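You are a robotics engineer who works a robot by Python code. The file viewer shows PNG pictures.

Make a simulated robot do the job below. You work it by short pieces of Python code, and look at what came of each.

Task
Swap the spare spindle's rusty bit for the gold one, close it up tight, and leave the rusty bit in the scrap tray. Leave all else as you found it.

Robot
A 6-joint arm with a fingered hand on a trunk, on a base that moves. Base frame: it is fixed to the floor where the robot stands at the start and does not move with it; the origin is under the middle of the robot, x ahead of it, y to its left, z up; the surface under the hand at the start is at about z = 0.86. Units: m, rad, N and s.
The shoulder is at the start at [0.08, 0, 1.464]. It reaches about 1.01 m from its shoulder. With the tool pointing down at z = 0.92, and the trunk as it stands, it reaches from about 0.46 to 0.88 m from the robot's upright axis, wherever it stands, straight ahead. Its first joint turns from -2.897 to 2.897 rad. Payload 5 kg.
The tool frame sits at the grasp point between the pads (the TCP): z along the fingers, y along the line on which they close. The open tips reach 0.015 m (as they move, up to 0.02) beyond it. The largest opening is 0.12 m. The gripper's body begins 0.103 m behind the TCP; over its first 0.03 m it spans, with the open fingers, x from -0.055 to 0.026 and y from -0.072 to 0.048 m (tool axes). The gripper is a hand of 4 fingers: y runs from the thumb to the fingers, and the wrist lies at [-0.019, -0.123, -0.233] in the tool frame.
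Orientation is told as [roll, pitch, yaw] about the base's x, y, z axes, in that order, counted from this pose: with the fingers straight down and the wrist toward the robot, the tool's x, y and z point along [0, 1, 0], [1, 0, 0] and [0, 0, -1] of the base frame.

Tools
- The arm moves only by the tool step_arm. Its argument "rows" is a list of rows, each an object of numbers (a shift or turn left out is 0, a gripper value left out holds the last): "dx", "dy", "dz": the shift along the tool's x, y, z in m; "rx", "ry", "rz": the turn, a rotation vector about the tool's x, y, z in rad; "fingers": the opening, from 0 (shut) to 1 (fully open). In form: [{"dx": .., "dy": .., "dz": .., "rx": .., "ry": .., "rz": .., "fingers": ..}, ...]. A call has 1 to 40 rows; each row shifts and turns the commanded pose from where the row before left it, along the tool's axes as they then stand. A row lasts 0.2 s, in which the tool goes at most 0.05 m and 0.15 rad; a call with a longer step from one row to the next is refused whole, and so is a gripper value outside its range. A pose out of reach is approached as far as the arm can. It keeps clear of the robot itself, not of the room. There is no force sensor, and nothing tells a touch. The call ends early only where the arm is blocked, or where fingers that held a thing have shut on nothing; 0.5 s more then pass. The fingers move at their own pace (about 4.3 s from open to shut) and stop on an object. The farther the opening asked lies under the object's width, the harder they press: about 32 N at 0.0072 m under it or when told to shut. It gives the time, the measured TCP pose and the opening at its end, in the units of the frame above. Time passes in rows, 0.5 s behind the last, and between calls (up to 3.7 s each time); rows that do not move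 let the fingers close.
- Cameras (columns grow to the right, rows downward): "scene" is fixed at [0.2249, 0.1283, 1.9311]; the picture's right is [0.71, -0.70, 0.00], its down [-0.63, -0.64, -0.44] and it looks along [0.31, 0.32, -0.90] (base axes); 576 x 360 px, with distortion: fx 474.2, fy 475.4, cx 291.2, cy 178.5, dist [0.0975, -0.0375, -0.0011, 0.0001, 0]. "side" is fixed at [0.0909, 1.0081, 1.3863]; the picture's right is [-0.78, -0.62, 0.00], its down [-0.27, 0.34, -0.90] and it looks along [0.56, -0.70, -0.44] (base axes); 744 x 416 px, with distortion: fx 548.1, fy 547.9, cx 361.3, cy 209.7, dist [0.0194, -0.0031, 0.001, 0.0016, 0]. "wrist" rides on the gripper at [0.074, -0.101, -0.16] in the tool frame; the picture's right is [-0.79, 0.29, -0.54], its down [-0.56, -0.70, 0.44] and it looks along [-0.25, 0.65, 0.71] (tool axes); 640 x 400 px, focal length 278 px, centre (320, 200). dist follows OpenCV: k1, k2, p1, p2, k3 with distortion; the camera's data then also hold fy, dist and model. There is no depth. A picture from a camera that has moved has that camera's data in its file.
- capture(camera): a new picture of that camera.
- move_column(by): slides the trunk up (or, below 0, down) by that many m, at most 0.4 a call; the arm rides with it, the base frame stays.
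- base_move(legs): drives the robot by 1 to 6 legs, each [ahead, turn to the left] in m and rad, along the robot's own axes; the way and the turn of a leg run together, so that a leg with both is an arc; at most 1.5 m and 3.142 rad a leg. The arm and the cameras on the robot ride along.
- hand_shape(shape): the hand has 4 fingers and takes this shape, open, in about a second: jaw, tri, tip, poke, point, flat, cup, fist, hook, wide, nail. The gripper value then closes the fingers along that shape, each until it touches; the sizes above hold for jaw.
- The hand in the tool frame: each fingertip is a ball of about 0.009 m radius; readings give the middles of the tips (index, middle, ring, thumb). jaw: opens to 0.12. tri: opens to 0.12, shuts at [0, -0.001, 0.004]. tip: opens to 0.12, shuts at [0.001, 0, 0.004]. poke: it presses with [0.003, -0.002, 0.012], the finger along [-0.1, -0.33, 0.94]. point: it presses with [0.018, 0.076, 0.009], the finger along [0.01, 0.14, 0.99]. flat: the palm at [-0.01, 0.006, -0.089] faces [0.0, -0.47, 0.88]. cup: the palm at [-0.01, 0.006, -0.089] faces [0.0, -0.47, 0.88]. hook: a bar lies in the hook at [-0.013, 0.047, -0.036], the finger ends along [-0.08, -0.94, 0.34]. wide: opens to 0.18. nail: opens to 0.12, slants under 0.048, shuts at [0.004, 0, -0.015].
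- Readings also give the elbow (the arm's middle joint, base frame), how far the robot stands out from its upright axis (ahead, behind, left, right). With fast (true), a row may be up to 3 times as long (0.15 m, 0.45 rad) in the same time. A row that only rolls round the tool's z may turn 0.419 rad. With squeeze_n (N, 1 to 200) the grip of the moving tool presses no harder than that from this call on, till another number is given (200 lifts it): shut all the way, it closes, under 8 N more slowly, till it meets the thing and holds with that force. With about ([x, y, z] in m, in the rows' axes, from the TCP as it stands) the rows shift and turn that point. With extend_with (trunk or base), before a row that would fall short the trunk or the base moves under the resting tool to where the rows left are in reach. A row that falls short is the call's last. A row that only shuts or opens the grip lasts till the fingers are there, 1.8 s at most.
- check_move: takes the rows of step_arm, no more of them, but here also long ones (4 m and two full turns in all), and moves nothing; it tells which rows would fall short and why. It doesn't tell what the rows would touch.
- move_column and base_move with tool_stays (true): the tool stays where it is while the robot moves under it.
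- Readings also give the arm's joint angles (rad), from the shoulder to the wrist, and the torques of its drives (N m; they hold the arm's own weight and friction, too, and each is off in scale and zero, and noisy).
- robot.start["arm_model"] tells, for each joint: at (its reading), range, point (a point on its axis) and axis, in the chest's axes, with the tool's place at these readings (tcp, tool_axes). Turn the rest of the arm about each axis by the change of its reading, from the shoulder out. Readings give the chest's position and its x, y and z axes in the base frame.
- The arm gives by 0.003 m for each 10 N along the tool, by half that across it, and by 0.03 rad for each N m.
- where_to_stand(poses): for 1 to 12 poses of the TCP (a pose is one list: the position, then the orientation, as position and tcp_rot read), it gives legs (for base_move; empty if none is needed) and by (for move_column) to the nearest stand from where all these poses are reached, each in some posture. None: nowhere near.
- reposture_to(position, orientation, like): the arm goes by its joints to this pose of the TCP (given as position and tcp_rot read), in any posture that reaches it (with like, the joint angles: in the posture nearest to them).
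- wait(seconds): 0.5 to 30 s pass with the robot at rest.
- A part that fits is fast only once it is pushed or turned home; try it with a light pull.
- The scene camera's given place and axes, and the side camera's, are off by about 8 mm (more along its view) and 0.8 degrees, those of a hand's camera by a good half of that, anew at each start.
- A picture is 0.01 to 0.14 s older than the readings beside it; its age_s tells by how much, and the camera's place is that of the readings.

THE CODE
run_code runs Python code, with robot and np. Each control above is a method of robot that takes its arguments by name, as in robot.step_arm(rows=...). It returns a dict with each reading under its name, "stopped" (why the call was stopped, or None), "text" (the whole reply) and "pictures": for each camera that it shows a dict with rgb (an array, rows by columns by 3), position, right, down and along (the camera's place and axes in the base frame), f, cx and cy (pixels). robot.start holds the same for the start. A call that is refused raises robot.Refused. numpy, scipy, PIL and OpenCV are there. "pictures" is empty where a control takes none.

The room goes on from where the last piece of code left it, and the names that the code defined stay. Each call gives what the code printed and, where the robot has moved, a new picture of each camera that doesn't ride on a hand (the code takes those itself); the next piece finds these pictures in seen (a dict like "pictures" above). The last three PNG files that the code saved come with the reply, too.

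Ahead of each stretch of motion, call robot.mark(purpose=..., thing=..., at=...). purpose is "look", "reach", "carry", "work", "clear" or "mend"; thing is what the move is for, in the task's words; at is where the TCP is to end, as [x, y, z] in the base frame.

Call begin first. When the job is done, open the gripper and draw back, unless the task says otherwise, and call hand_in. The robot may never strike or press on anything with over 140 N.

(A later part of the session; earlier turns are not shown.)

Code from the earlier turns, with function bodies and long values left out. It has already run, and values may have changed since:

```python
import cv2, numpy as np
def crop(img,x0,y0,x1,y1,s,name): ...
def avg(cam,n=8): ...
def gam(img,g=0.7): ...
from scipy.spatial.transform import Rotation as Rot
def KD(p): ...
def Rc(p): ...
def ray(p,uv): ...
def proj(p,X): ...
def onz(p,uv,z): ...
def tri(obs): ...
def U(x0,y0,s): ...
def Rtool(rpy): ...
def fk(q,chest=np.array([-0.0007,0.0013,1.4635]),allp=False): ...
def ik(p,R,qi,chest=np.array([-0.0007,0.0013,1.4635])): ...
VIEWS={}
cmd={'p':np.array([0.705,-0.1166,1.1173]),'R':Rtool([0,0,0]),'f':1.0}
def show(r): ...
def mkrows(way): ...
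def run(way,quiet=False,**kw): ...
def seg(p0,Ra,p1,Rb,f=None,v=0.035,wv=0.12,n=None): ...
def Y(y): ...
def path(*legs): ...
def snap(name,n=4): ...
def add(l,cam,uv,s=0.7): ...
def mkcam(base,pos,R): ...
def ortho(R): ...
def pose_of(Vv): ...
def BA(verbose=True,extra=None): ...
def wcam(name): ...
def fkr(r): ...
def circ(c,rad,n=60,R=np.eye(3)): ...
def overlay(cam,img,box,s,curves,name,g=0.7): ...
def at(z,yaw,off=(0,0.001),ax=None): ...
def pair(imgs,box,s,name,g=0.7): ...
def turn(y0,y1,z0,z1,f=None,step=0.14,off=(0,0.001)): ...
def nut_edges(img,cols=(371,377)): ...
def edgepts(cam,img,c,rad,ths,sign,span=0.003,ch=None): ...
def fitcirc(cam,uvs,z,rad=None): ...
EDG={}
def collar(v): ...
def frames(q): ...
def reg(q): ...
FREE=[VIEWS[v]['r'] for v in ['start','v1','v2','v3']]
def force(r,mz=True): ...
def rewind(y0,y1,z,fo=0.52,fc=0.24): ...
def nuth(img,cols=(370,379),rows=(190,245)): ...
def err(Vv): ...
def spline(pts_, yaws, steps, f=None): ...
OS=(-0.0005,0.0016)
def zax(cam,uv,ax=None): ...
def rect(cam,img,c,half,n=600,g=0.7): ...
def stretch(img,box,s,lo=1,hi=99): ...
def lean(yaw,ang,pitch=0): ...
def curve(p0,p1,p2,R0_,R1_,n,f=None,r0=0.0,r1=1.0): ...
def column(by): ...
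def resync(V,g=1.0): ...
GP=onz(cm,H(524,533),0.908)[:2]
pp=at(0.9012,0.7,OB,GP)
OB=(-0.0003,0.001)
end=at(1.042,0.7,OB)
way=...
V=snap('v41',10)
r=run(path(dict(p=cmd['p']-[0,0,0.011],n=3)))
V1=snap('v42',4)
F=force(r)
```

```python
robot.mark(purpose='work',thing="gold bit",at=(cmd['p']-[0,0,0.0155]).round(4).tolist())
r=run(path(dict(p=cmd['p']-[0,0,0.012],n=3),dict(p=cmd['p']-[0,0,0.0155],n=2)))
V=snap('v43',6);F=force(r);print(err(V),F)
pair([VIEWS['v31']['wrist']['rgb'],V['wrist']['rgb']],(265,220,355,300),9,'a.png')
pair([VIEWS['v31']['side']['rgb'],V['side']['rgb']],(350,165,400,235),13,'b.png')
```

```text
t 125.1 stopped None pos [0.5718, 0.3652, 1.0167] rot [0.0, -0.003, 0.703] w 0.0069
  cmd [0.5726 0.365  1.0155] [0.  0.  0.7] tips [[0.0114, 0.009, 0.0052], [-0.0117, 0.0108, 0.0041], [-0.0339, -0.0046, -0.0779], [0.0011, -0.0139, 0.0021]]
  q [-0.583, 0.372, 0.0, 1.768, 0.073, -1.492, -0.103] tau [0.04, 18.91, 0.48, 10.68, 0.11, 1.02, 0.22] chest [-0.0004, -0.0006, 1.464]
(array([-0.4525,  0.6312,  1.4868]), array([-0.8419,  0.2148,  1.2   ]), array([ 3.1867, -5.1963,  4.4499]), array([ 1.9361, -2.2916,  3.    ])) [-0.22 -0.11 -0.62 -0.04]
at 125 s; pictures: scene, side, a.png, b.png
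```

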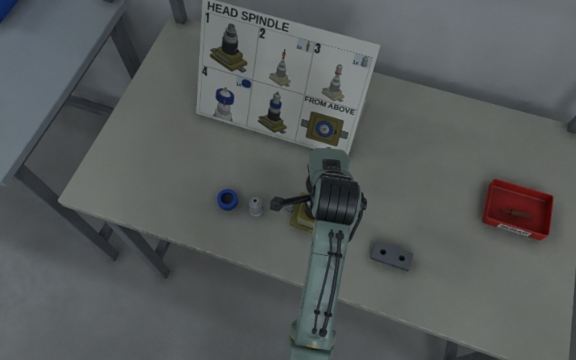

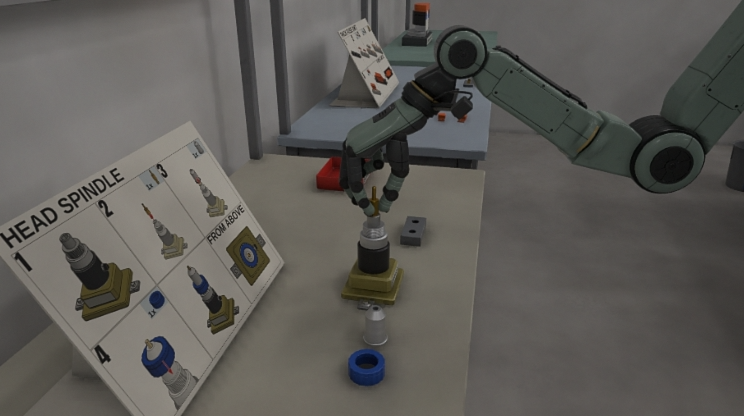

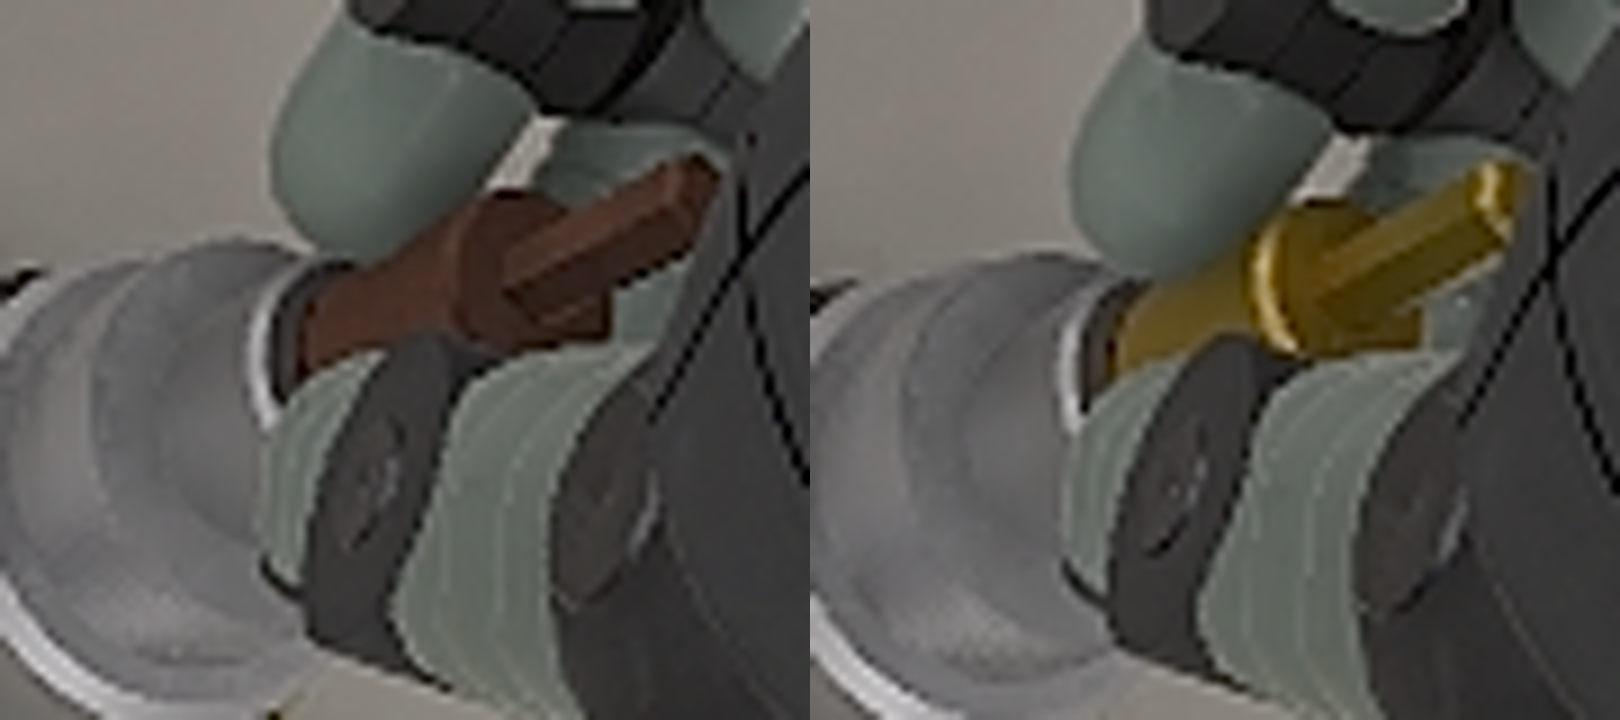

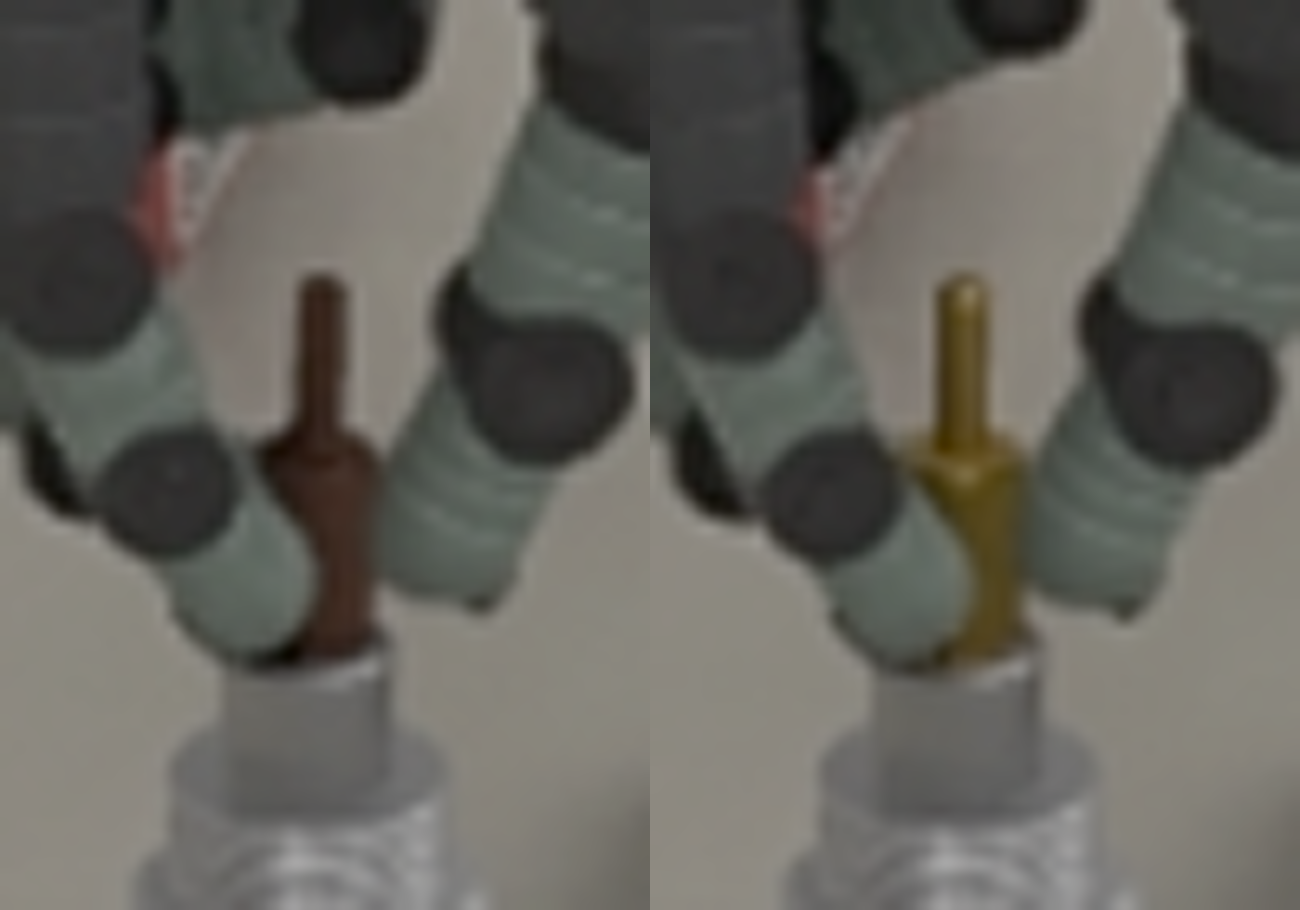

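```python
r=run(path(dict(p=cmd['p']-[0,0,0.002],n=1)))
V1=snap('v44',6);F=force(r);print(err(V1),F)
pair([V['wrist']['rgb'],V1['wrist']['rgb']],(265,220,355,300),9,'a.png')
pair([V['side']['rgb'],V1['side']['rgb']],(350,165,400,235),13,'b.png')
```

```text
t 125.8 stopped None pos [0.5721, 0.3654, 1.0162] rot [-0.002, -0.005, 0.703] w 0.0078
  cmd [0.5726 0.365  1.0135] [0.  0.  0.7] tips [[0.0109, 0.0092, 0.0038], [-0.0117, 0.0108, 0.0041], [-0.0339, -0.0046, -0.0779], [0.0011, -0.0139, 0.0021]]
  q [-0.583, 0.372, 0.0, 1.765, 0.073, -1.489, -0.103] tau [0.03, 17.84, 0.43, 9.22, 0.03, 0.49, 0.17] chest [-0.0008, -0.0003, 1.4643]
(array([-0.0754,  0.8858,  2.5675]), array([-0.5419,  0.4148,  2.7   ]), array([ 3.2804, -5.1252,  4.2649]), array([ 1.6991, -5.1101,  2.995 ])) [-0.65 -0.49 -2.98 -0.02]
at 126 s; pictures: scene, side, a.png, b.png
```

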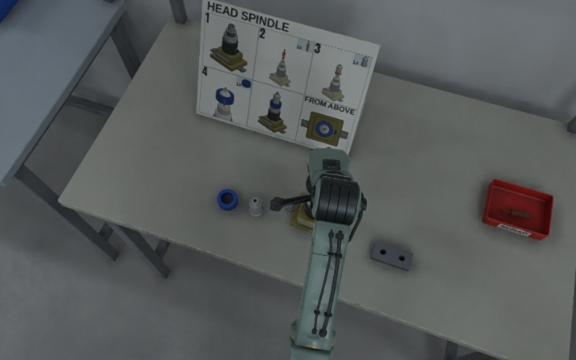

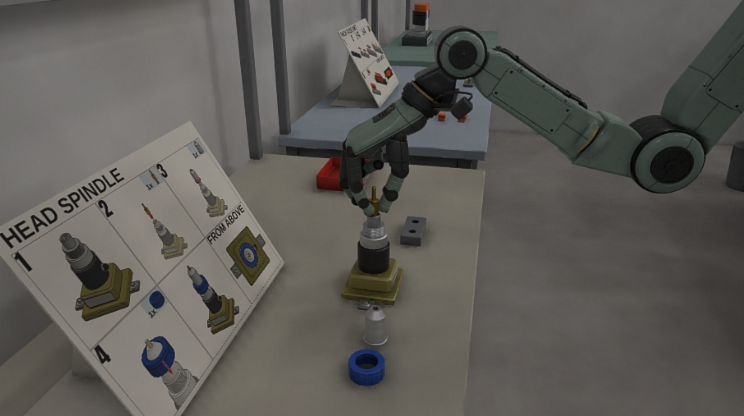

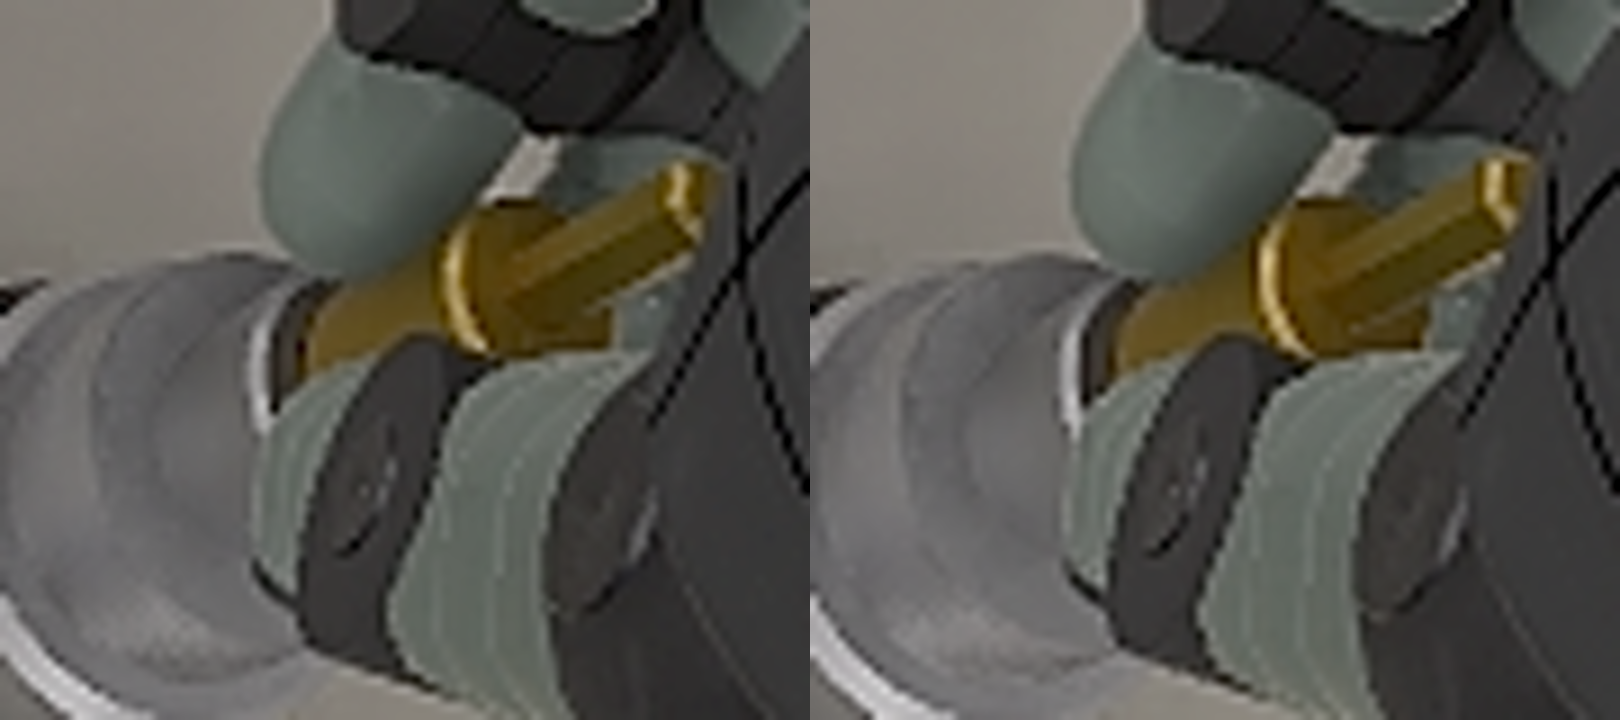

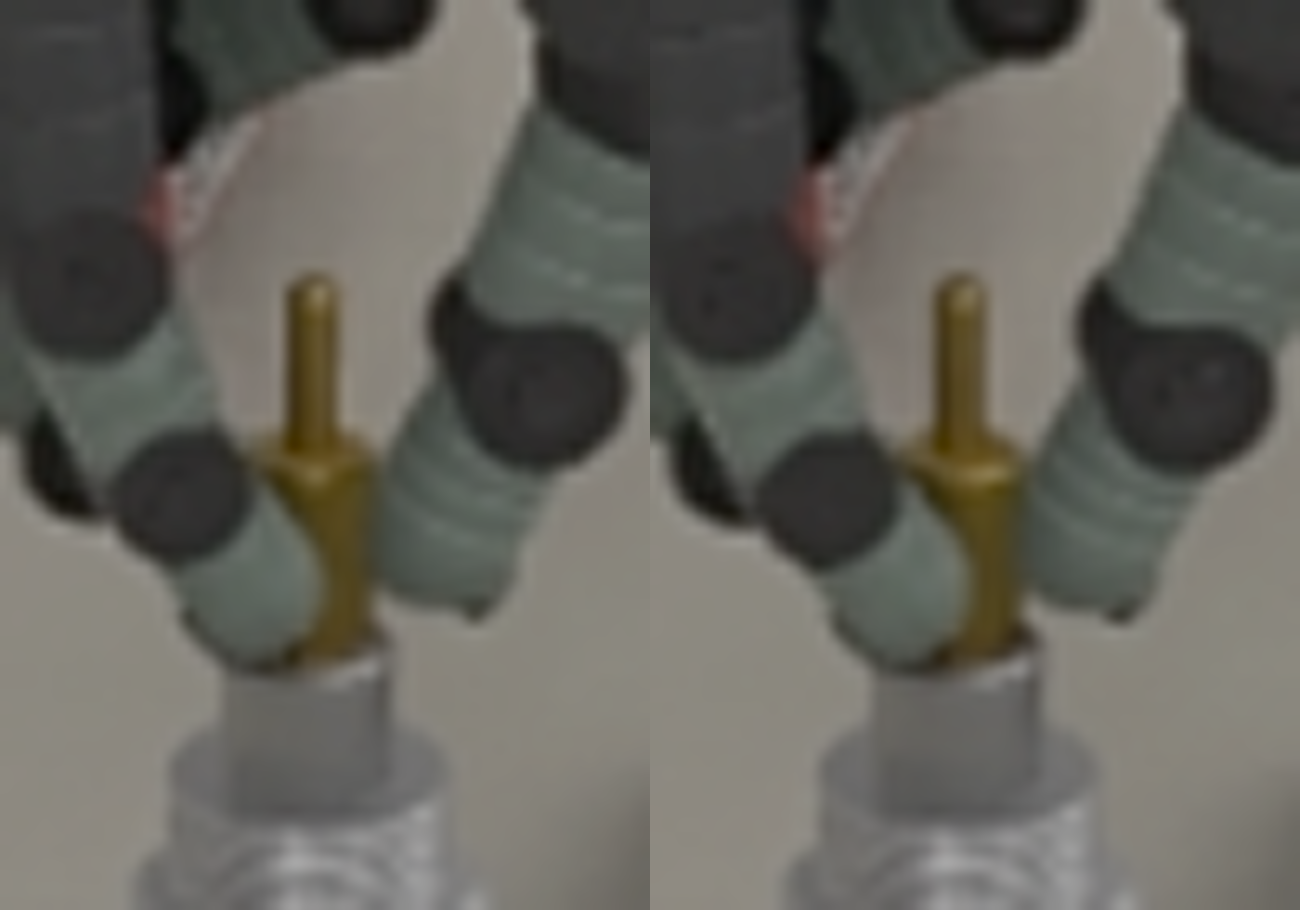

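```python
robot.mark(purpose='clear',thing="gold bit",at=at(1.07,0.7,OB).round(4).tolist())
r=run([(cmd['p'],cmd['R'],0.24)],quiet=True)
V=snap('v45',4);print(err(V),force(r));resync(V,0.8)
print(pose_of(VIEWS['v28'])[0],pose_of(VIEWS['v29'])[0])
end=np.array([0.4845,0.478,0.8965])
robot.mark(purpose='reach',thing="spindle's silver sleeve",at=end.round(4).tolist())
way=spline([cmd['p'],np.r_[cmd['p'][:2],1.085],np.r_[end[:2],1.07],end],(0.7,0.7),dict(r=[(0.025,0.04),(0.09,0.11)],v=(0.01,0.04,0.007)))
way=[(p,R,0.4) for p,R,f in way]
r=run(way)
V=snap('v46',4);print(err(V),force(r))
pair([VIEWS['v28']['wrist']['rgb'],VIEWS['v29']['wrist']['rgb'],V['wrist']['rgb']],(260,200,360,320),6,'a.png')
pair([VIEWS['v27']['side']['rgb'],V['side']['rgb']],(350,175,400,225),12,'b.png')
pair([VIEWS['v29']['side']['rgb'],V['side']['rgb']],(335,285,415,360),9,'c.png')
```

```text
(array([-0.3269,  0.7274,  0.1142]), array([-0.1419,  0.3148,  0.2   ]), array([ 2.307 , -3.359 ,  4.0174]), array([ 1.9361, -2.2916,  3.    ])) [-0.09 -0.04  0.6  -0.05]
[0.4845 0.4781 0.8952] [0.4836 0.4779 0.8946]
t 130.9 stopped None pos [0.4841, 0.4792, 0.8965] rot [-0.002, 0.005, 0.705] w 0.0488
  cmd [0.4845 0.478  0.8965] [0.  0.  0.7] tips [[0.0116, 0.0334, 0.0041], [-0.0109, 0.0326, 0.0037], [-0.033, -0.0074, -0.0657], [0.0004, -0.0348, 0.0034]]
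  q [-0.871, 0.314, 0.0, 1.487, -0.112, -1.168, 0.178] tau [0.12, 19.62, 0.16, 11.8, -0.31, 1.17, 0.2] chest [-0.0003, 0.0001, 1.4642]
(array([ 0.0041, -0.4434, -1.4763]), array([-0.4,  1.2,  0. ]), array([-4.19  ,  0.7268,  2.2789]), array([-4.7571,  2.5239,  5.005 ])) [ 0.4   0.1   0.02 -0.01]
at 131 s; pictures: scene, side, a.png, b.png, c.png
```

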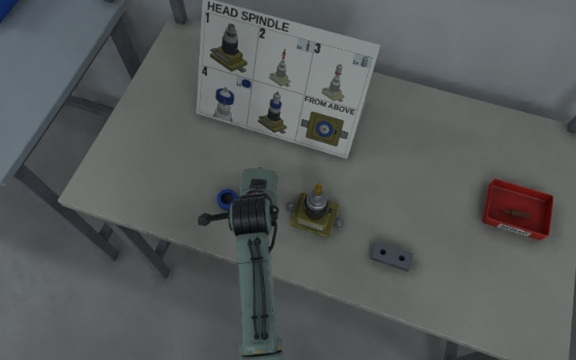

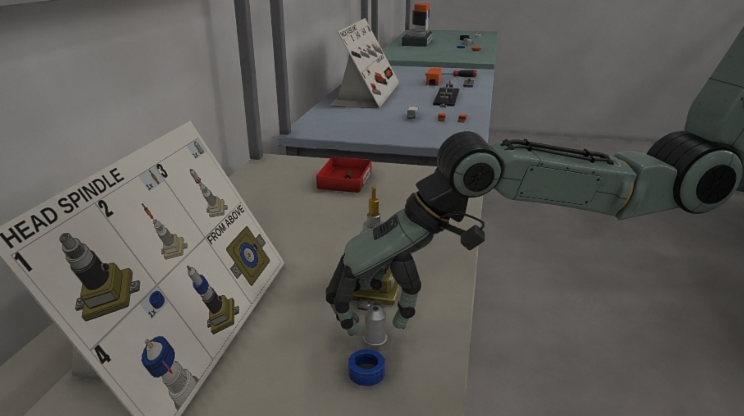

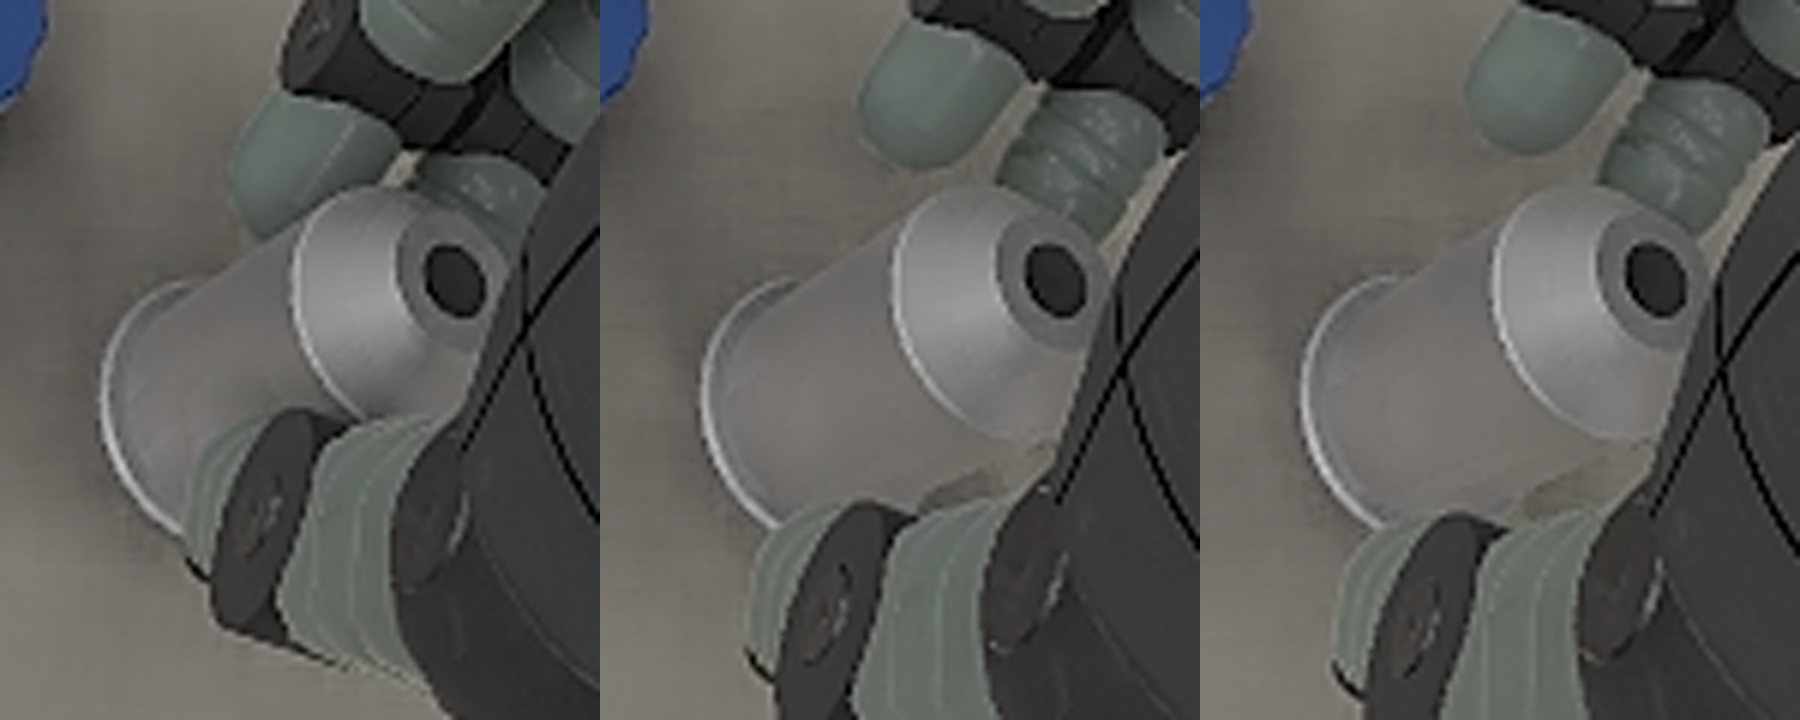

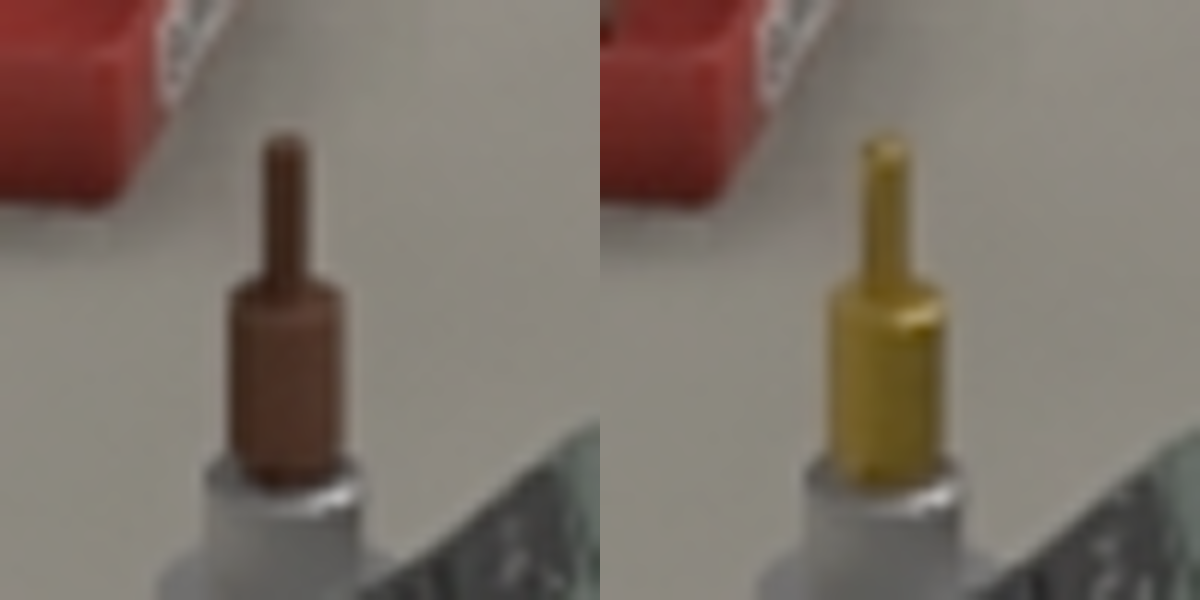

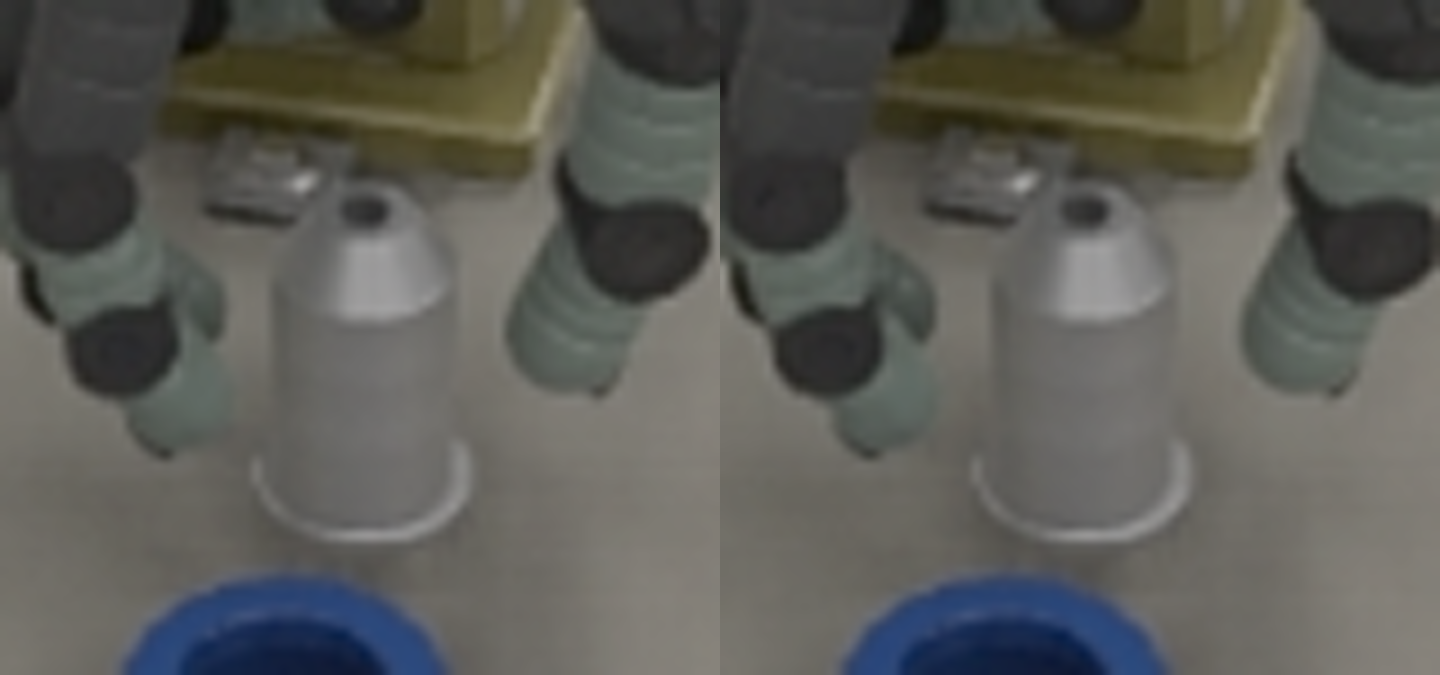

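```python
FREE.append(V['r']);resync(V,0.6)
r=run([(cmd['p'],cmd['R'],0.08)],squeeze_n=14)
V1=snap('v47',3)
end=at(1.089,0.7,OS)
robot.mark(purpose='carry',thing="spindle's silver sleeve",at=at(1.015,0.7,OS).round(4).tolist())
way=spline([cmd['p'],np.r_[cmd['p'][:2],1.108],at(1.110,0.7,OS),end],(0.7,0.7),dict(r=[(0.13,0.09),(0.035,0.016)],v=(0.008,0.035,0.005)))
r=run(way)
V=snap('v48',8);print(err(V),force(r));collar('v48')
pair([VIEWS['v26']['wrist']['rgb'],V1['wrist']['rgb'],V['wrist']['rgb']],(235,210,355,320),5,'a.png')
pair([VIEWS['v26']['side']['rgb'],V['side']['rgb']],(345,140,405,235),11,'b.png')
```

```text
t 132.4 stopped None pos [0.4841, 0.4793, 0.8969] rot [-0.002, 0.003, 0.705] w 0.0244
  cmd [0.4844 0.4782 0.8961] [-0.001   0.0017  0.7015] tips [[0.0108, 0.0187, 0.0046], [-0.0108, 0.0195, 0.0052], [-0.033, -0.0071, -0.0719], [0.0016, -0.021, 0.0032]]
  q [-0.873, 0.314, 0.0, 1.489, -0.112, -1.168, 0.178] tau [0.35, 19.17, 0.43, 11.7, -0.27, 1.0, 0.17] chest [-0.0004, 0.0001, 1.4642]
t 136.0 stopped None pos [0.5726, 0.3656, 1.0895] rot [-0.002, 0.003, 0.705] w 0.0245
  cmd [0.5721 0.3648 1.089 ] [0.  0.  0.7] tips [[0.0108, 0.0187, 0.0046], [-0.0116, 0.0192, 0.0048], [-0.0328, -0.0051, -0.0777], [-0.0007, -0.0211, 0.0026]]
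  q [-0.583, 0.468, 0.0, 1.859, 0.072, -1.686, -0.089] tau [0.07, 20.54, 0.55, 10.44, 0.04, 1.01, 0.24] chest [-0.0004, 0.0001, 1.4642]
(array([-0.4529,  0.0907,  0.8544]), array([0.5459, 0.8483, 0.5   ]), array([-1.8047,  0.5015,  3.7494]), array([-3.4648,  0.9974,  5.003 ])) [-0.85 -0.7   1.04 -0.06]
v48 [0.5721 0.3651 1.0895] 25 (array([0.5737, 0.3657, 0.0234]), np.float64(0.0001238020334111235)) (array([0.573 , 0.3658]), np.float64(0.00014466737548809406))
at 136 s; pictures: scene, side, a.png, b.png
```

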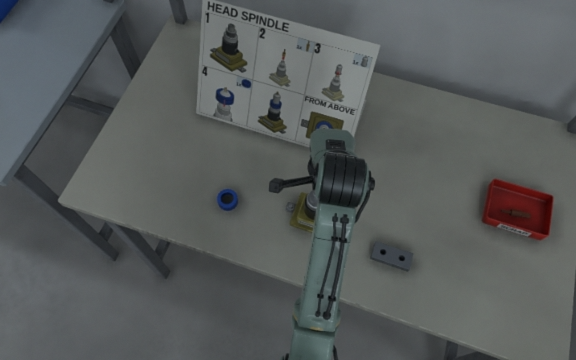

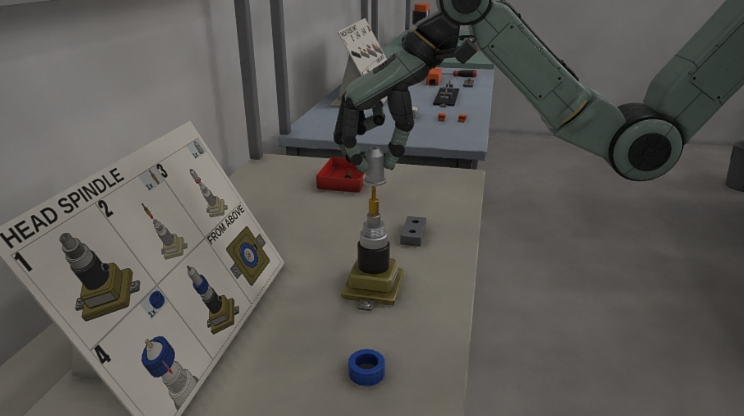

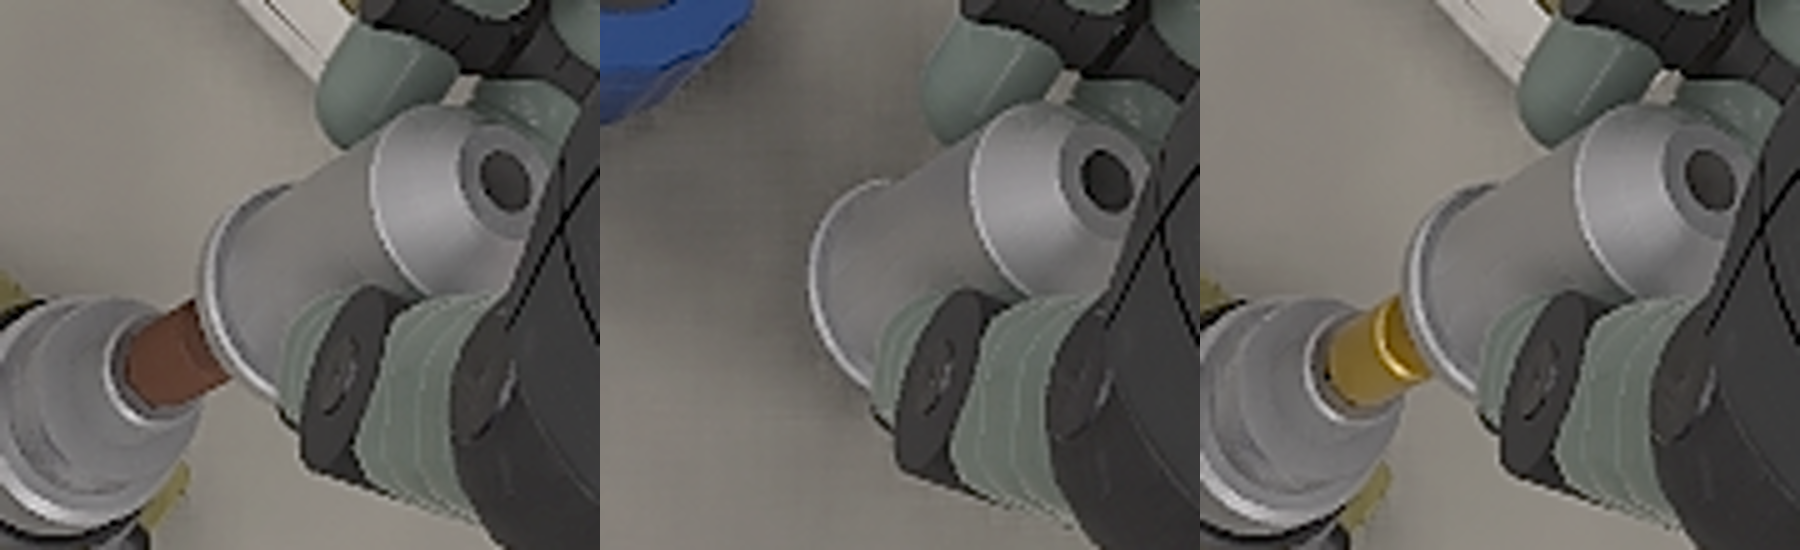

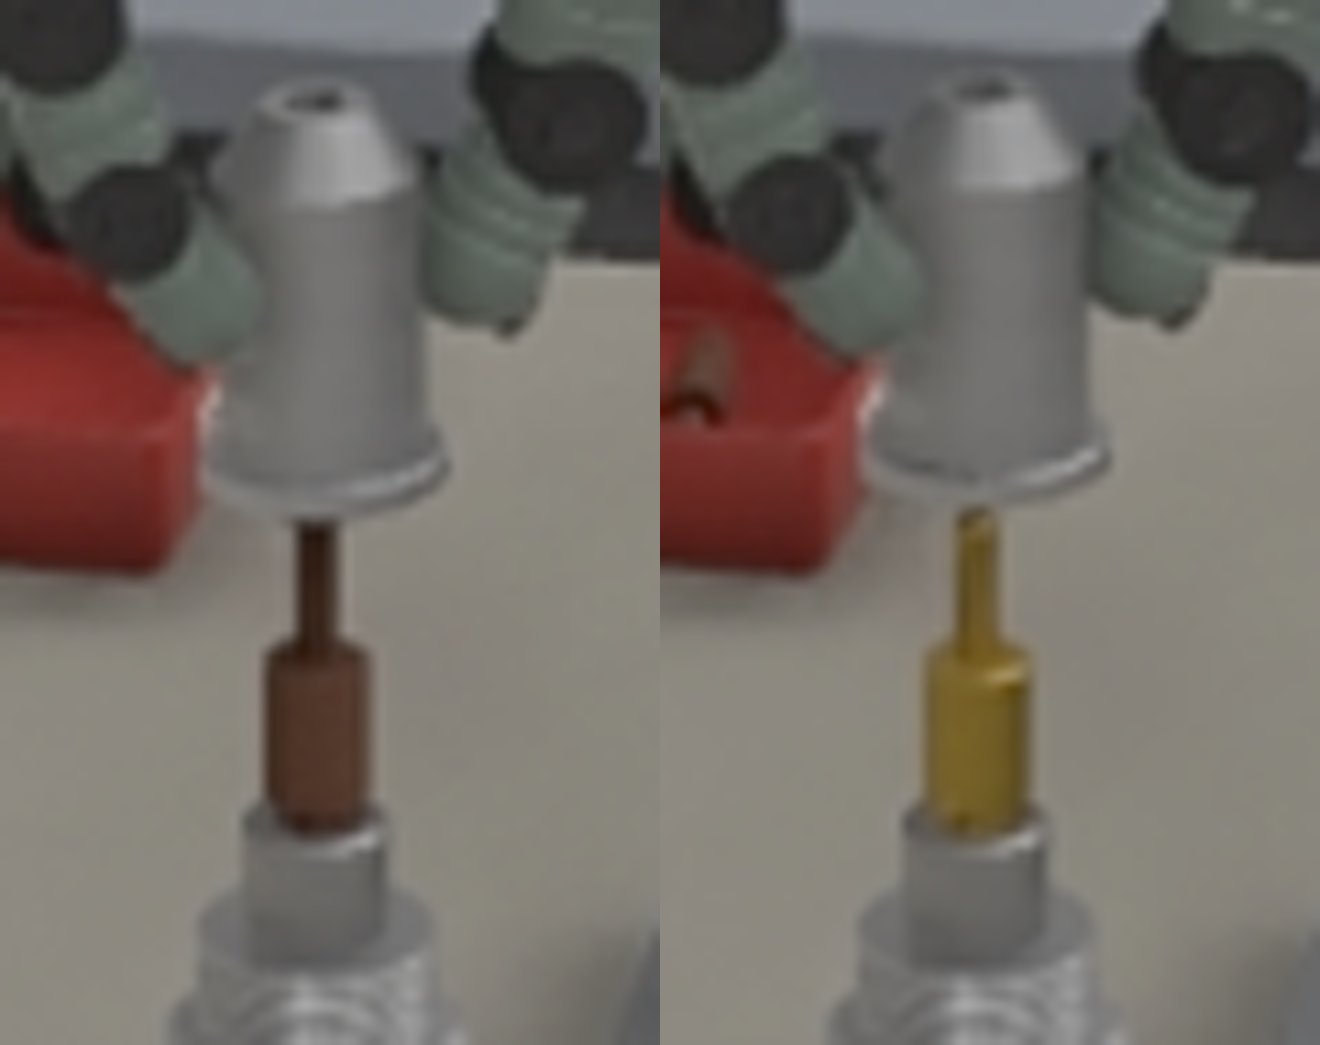

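```python
FREE.append(V['r'])
Rs=cmd['R']@Rot.from_rotvec([-0.013,0,0]).as_matrix()
pp=cmd['p']+0.0009*np.array([0.78,0.62,0]);pp[2]=1.038
p1=pp.copy();p1[2]=1.075
r=run(path(dict(p=p1,R=Rs,n=2),dict(p=pp,v=0.008)))
V=snap('v49',8);print(err(V),force(r));collar('v49')
cm=wcam('v49');A_=fitcirc(cm,EDG['v49'],0.946)[0][:2]
overlay(cm,V['wrist']['rgb'],(245,215,355,315),10,[circ([*A_,1.0605],0.0042,24),circ([*A_,1.0495],0.0146),circ([*A_,1.004],0.0175),circ([*A_,0.979],0.0172)],'a.png')
pair([VIEWS['v25']['side']['rgb'],V['side']['rgb']],(345,165,405,245),12,'b.png')
cm=wcam('v25');A_=fitcirc(cm,EDG['v25'],0.946)[0][:2]
overlay(cm,VIEWS['v25']['wrist']['rgb'],(245,215,355,315),10,[circ([*A_,1.0505],0.0042,24),circ([*A_,1.0395],0.0146),circ([*A_,0.994],0.0175),circ([*A_,0.979],0.0172)],'c.png')
```

```text
t 137.8 stopped None pos [0.572, 0.3652, 1.0357] rot [0.001, -0.013, 0.702] w 0.0245
  cmd [0.5728 0.3653 1.038 ] [-0.    -0.013  0.7  ] tips [[0.0108, 0.0187, 0.0046], [-0.0116, 0.0192, 0.0048], [-0.0328, -0.0051, -0.0777], [-0.0007, -0.0211, 0.0026]]
  q [-0.581, 0.387, 0.0, 1.805, 0.075, -1.538, -0.099] tau [-0.17, 20.06, 0.66, 11.13, 0.03, 1.23, 0.21] chest [-0.0003, 0.0, 1.4642]
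(array([-1.3845, -0.9814, -1.6645]), array([-0.7561, -0.1097, -2.3   ]), array([-0.2034,  1.0382,  3.2136]), array([0.7641, 0.6449, 2.013 ])) [-0.06 -0.03  0.82 -0.01]
v49 [0.572  0.3649 1.0367] 25 (array([0.5733, 0.3659, 0.0233]), np.float64(0.00012119060188909344)) (array([0.5728, 0.366 ]), np.float64(0.0001387713367745827))
at 138 s; pictures: scene, side, a.png, b.png, c.png
```

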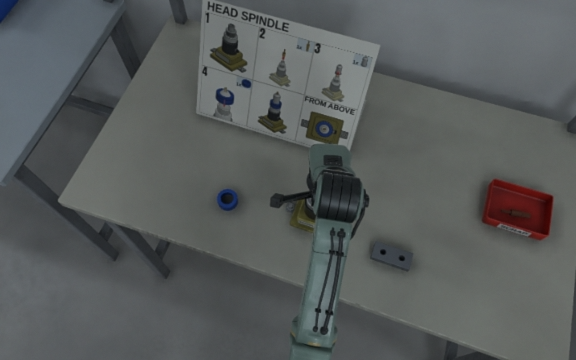

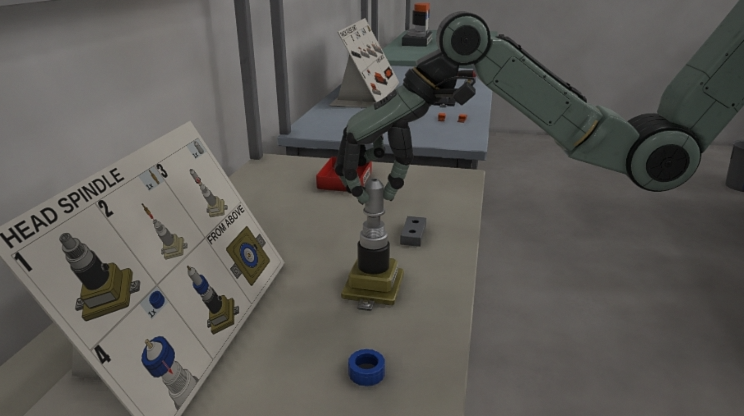

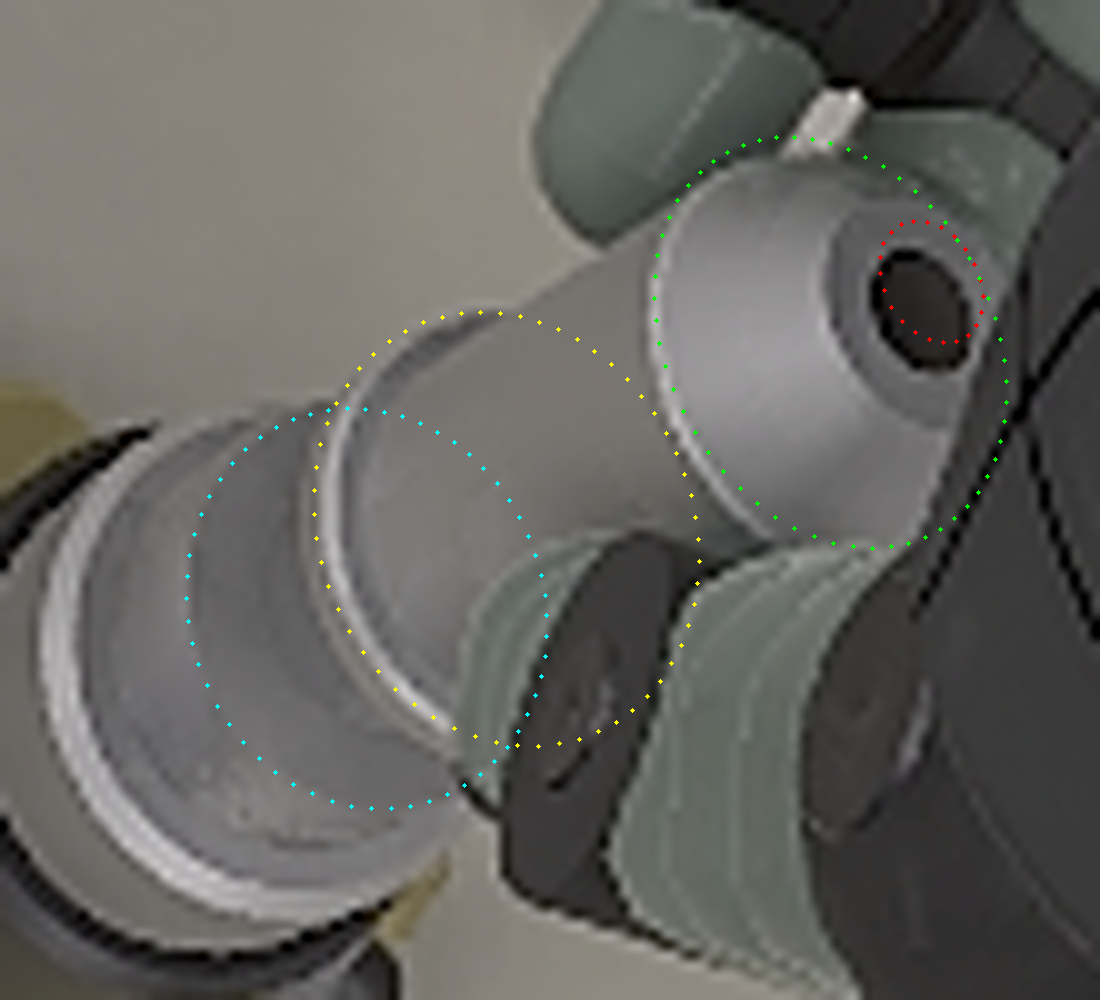

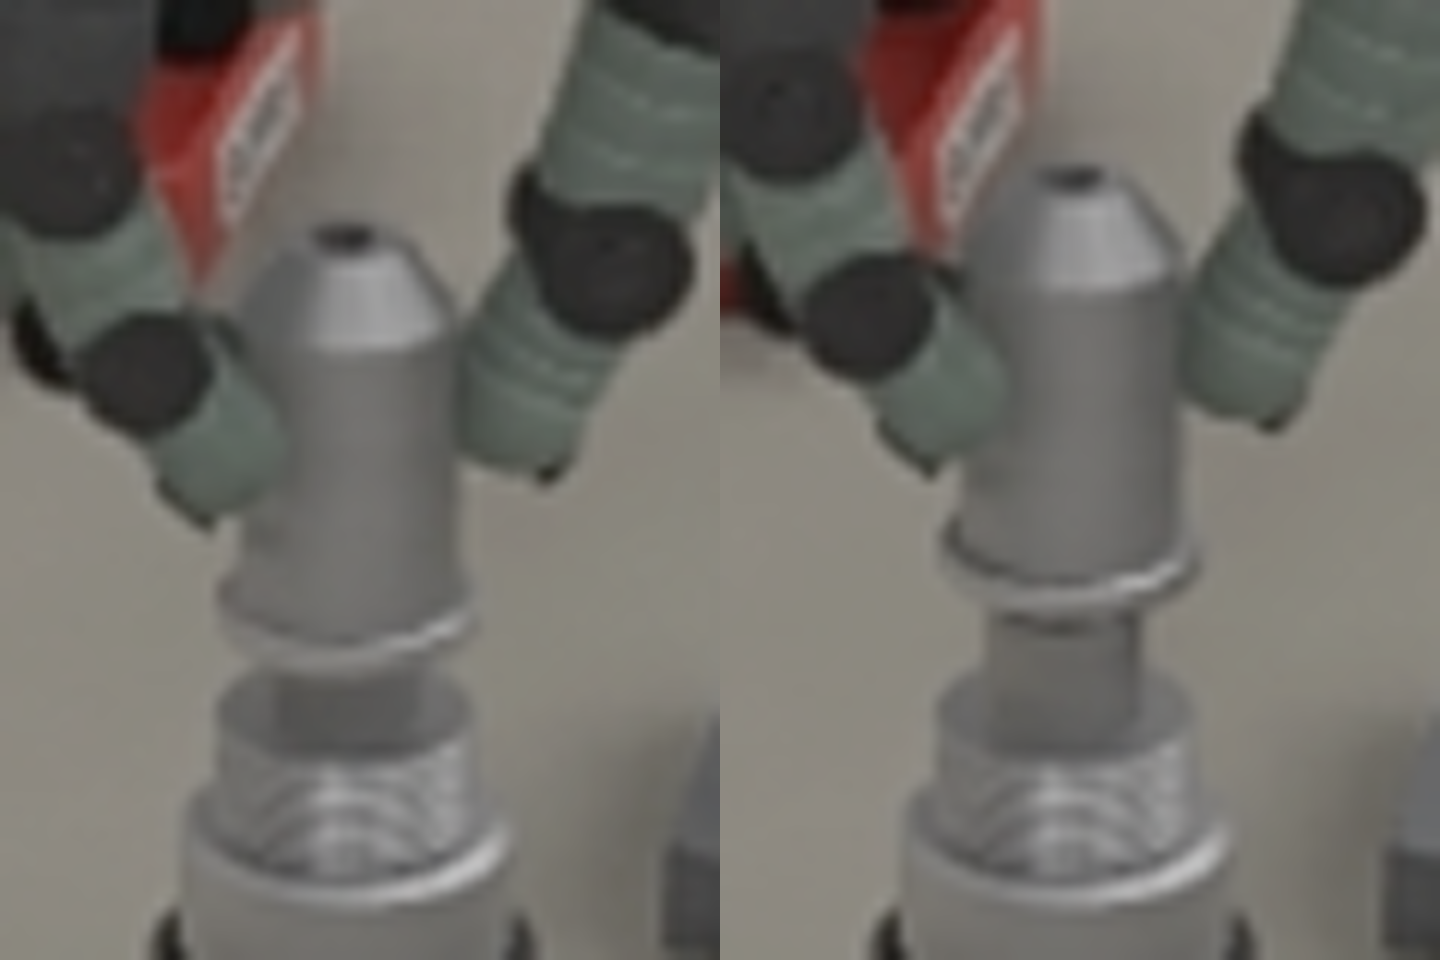

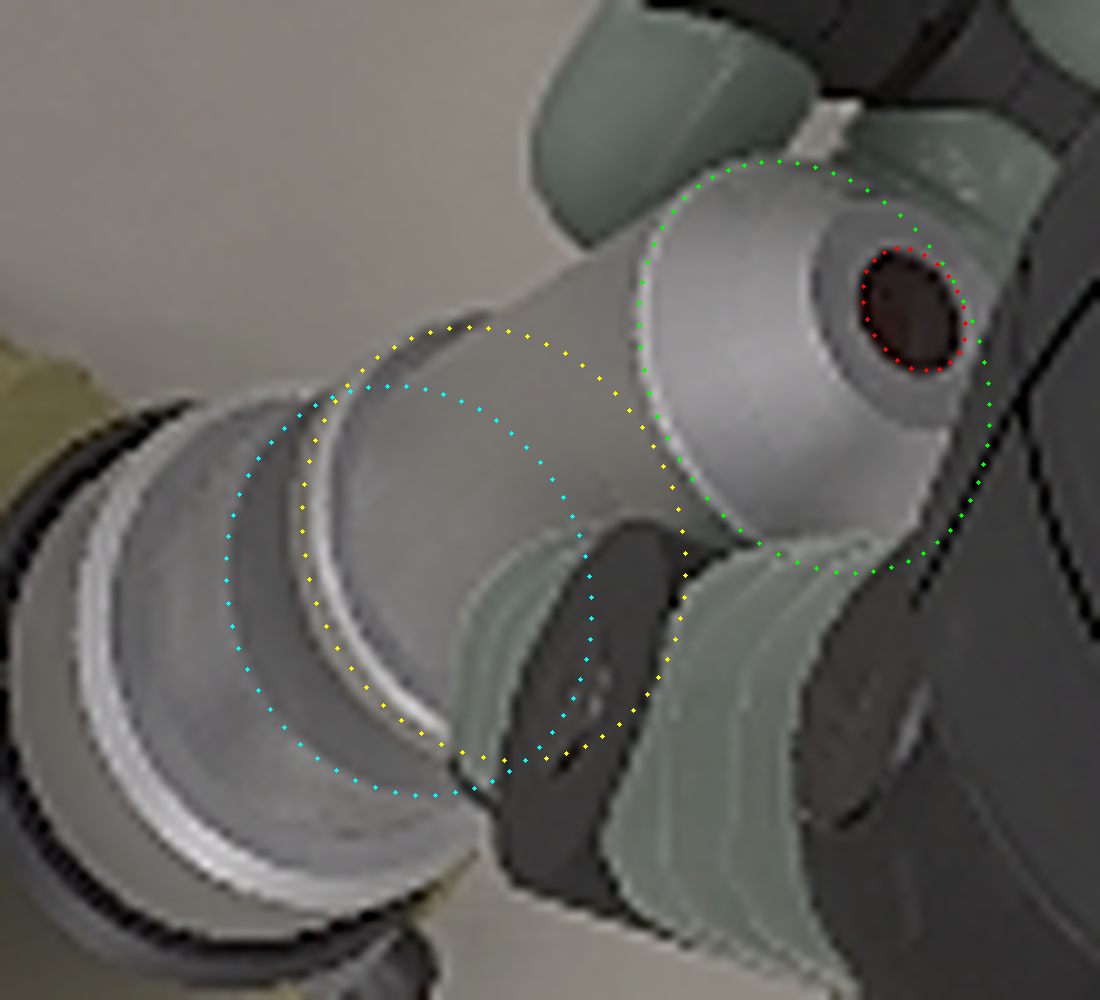

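```python
cm=wcam('v49');A_=fitcirc(cm,EDG['v49'],0.946)[0][:2];H=U(245,215,10)
d1=onz(cm,H(920,310),1.0587)[:2]-A_
c25=wcam('v25');A25=fitcirc(c25,EDG['v25'],0.946)[0][:2];d0=onz(c25,H(912,311),1.0505)[:2]-A25
print(d1*1000,d0*1000)
corr=np.array([0.0003,0.0009,0])
p1=cmd['p']+corr-[0,0,0.0005]
r=run(path(dict(p=p1,R=cmd['R']@Rot.from_rotvec([0.004,0,0]).as_matrix(),n=1),dict(p=p1-[0,0,0.007],n=3)))
V=snap('v50',6);print(err(V),force(r));collar('v50')
pair([VIEWS['v25']['wrist']['rgb'],V['wrist']['rgb']],(245,215,355,315),8,'a.png')
pair([VIEWS['v25']['side']['rgb'],V['side']['rgb']],(345,165,405,245),12,'b.png')
```

```text
[-0.3739 -1.318 ] [-0.2677 -0.0804]
t 139.1 stopped None pos [0.5727, 0.3651, 1.0298] rot [0.002, -0.014, 0.703] w 0.0246
  cmd [0.5731 0.3662 1.0305] [-0.    -0.009  0.7  ] tips [[0.0108, 0.0187, 0.0046], [-0.0116, 0.0192, 0.0048], [-0.0328, -0.0051, -0.0777], [-0.0007, -0.0211, 0.0026]]
  q [-0.581, 0.382, 0.0, 1.792, 0.075, -1.52, -0.099] tau [0.1, 20.45, 0.32, 10.63, 0.06, 1.23, 0.22] chest [-0.0011, 0.0012, 1.4634]
(array([-0.7405, -1.2088, -0.4944]), array([-0.3561, -1.1097, -0.7   ]), array([ 2.9995, -1.5507,  2.1067]), array([ 4.7545, -2.5287,  3.023 ])) [ 0.56  0.23  0.23 -0.02]
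v50 [0.5727 0.3654 1.0301] 25 (array([0.5731, 0.3654, 0.0233]), np.float64(9.527115117556092e-05)) (array([0.5725, 0.3654]), np.float64(0.00011549666643710027))
at 139 s; pictures: scene, side, a.png, b.png
```

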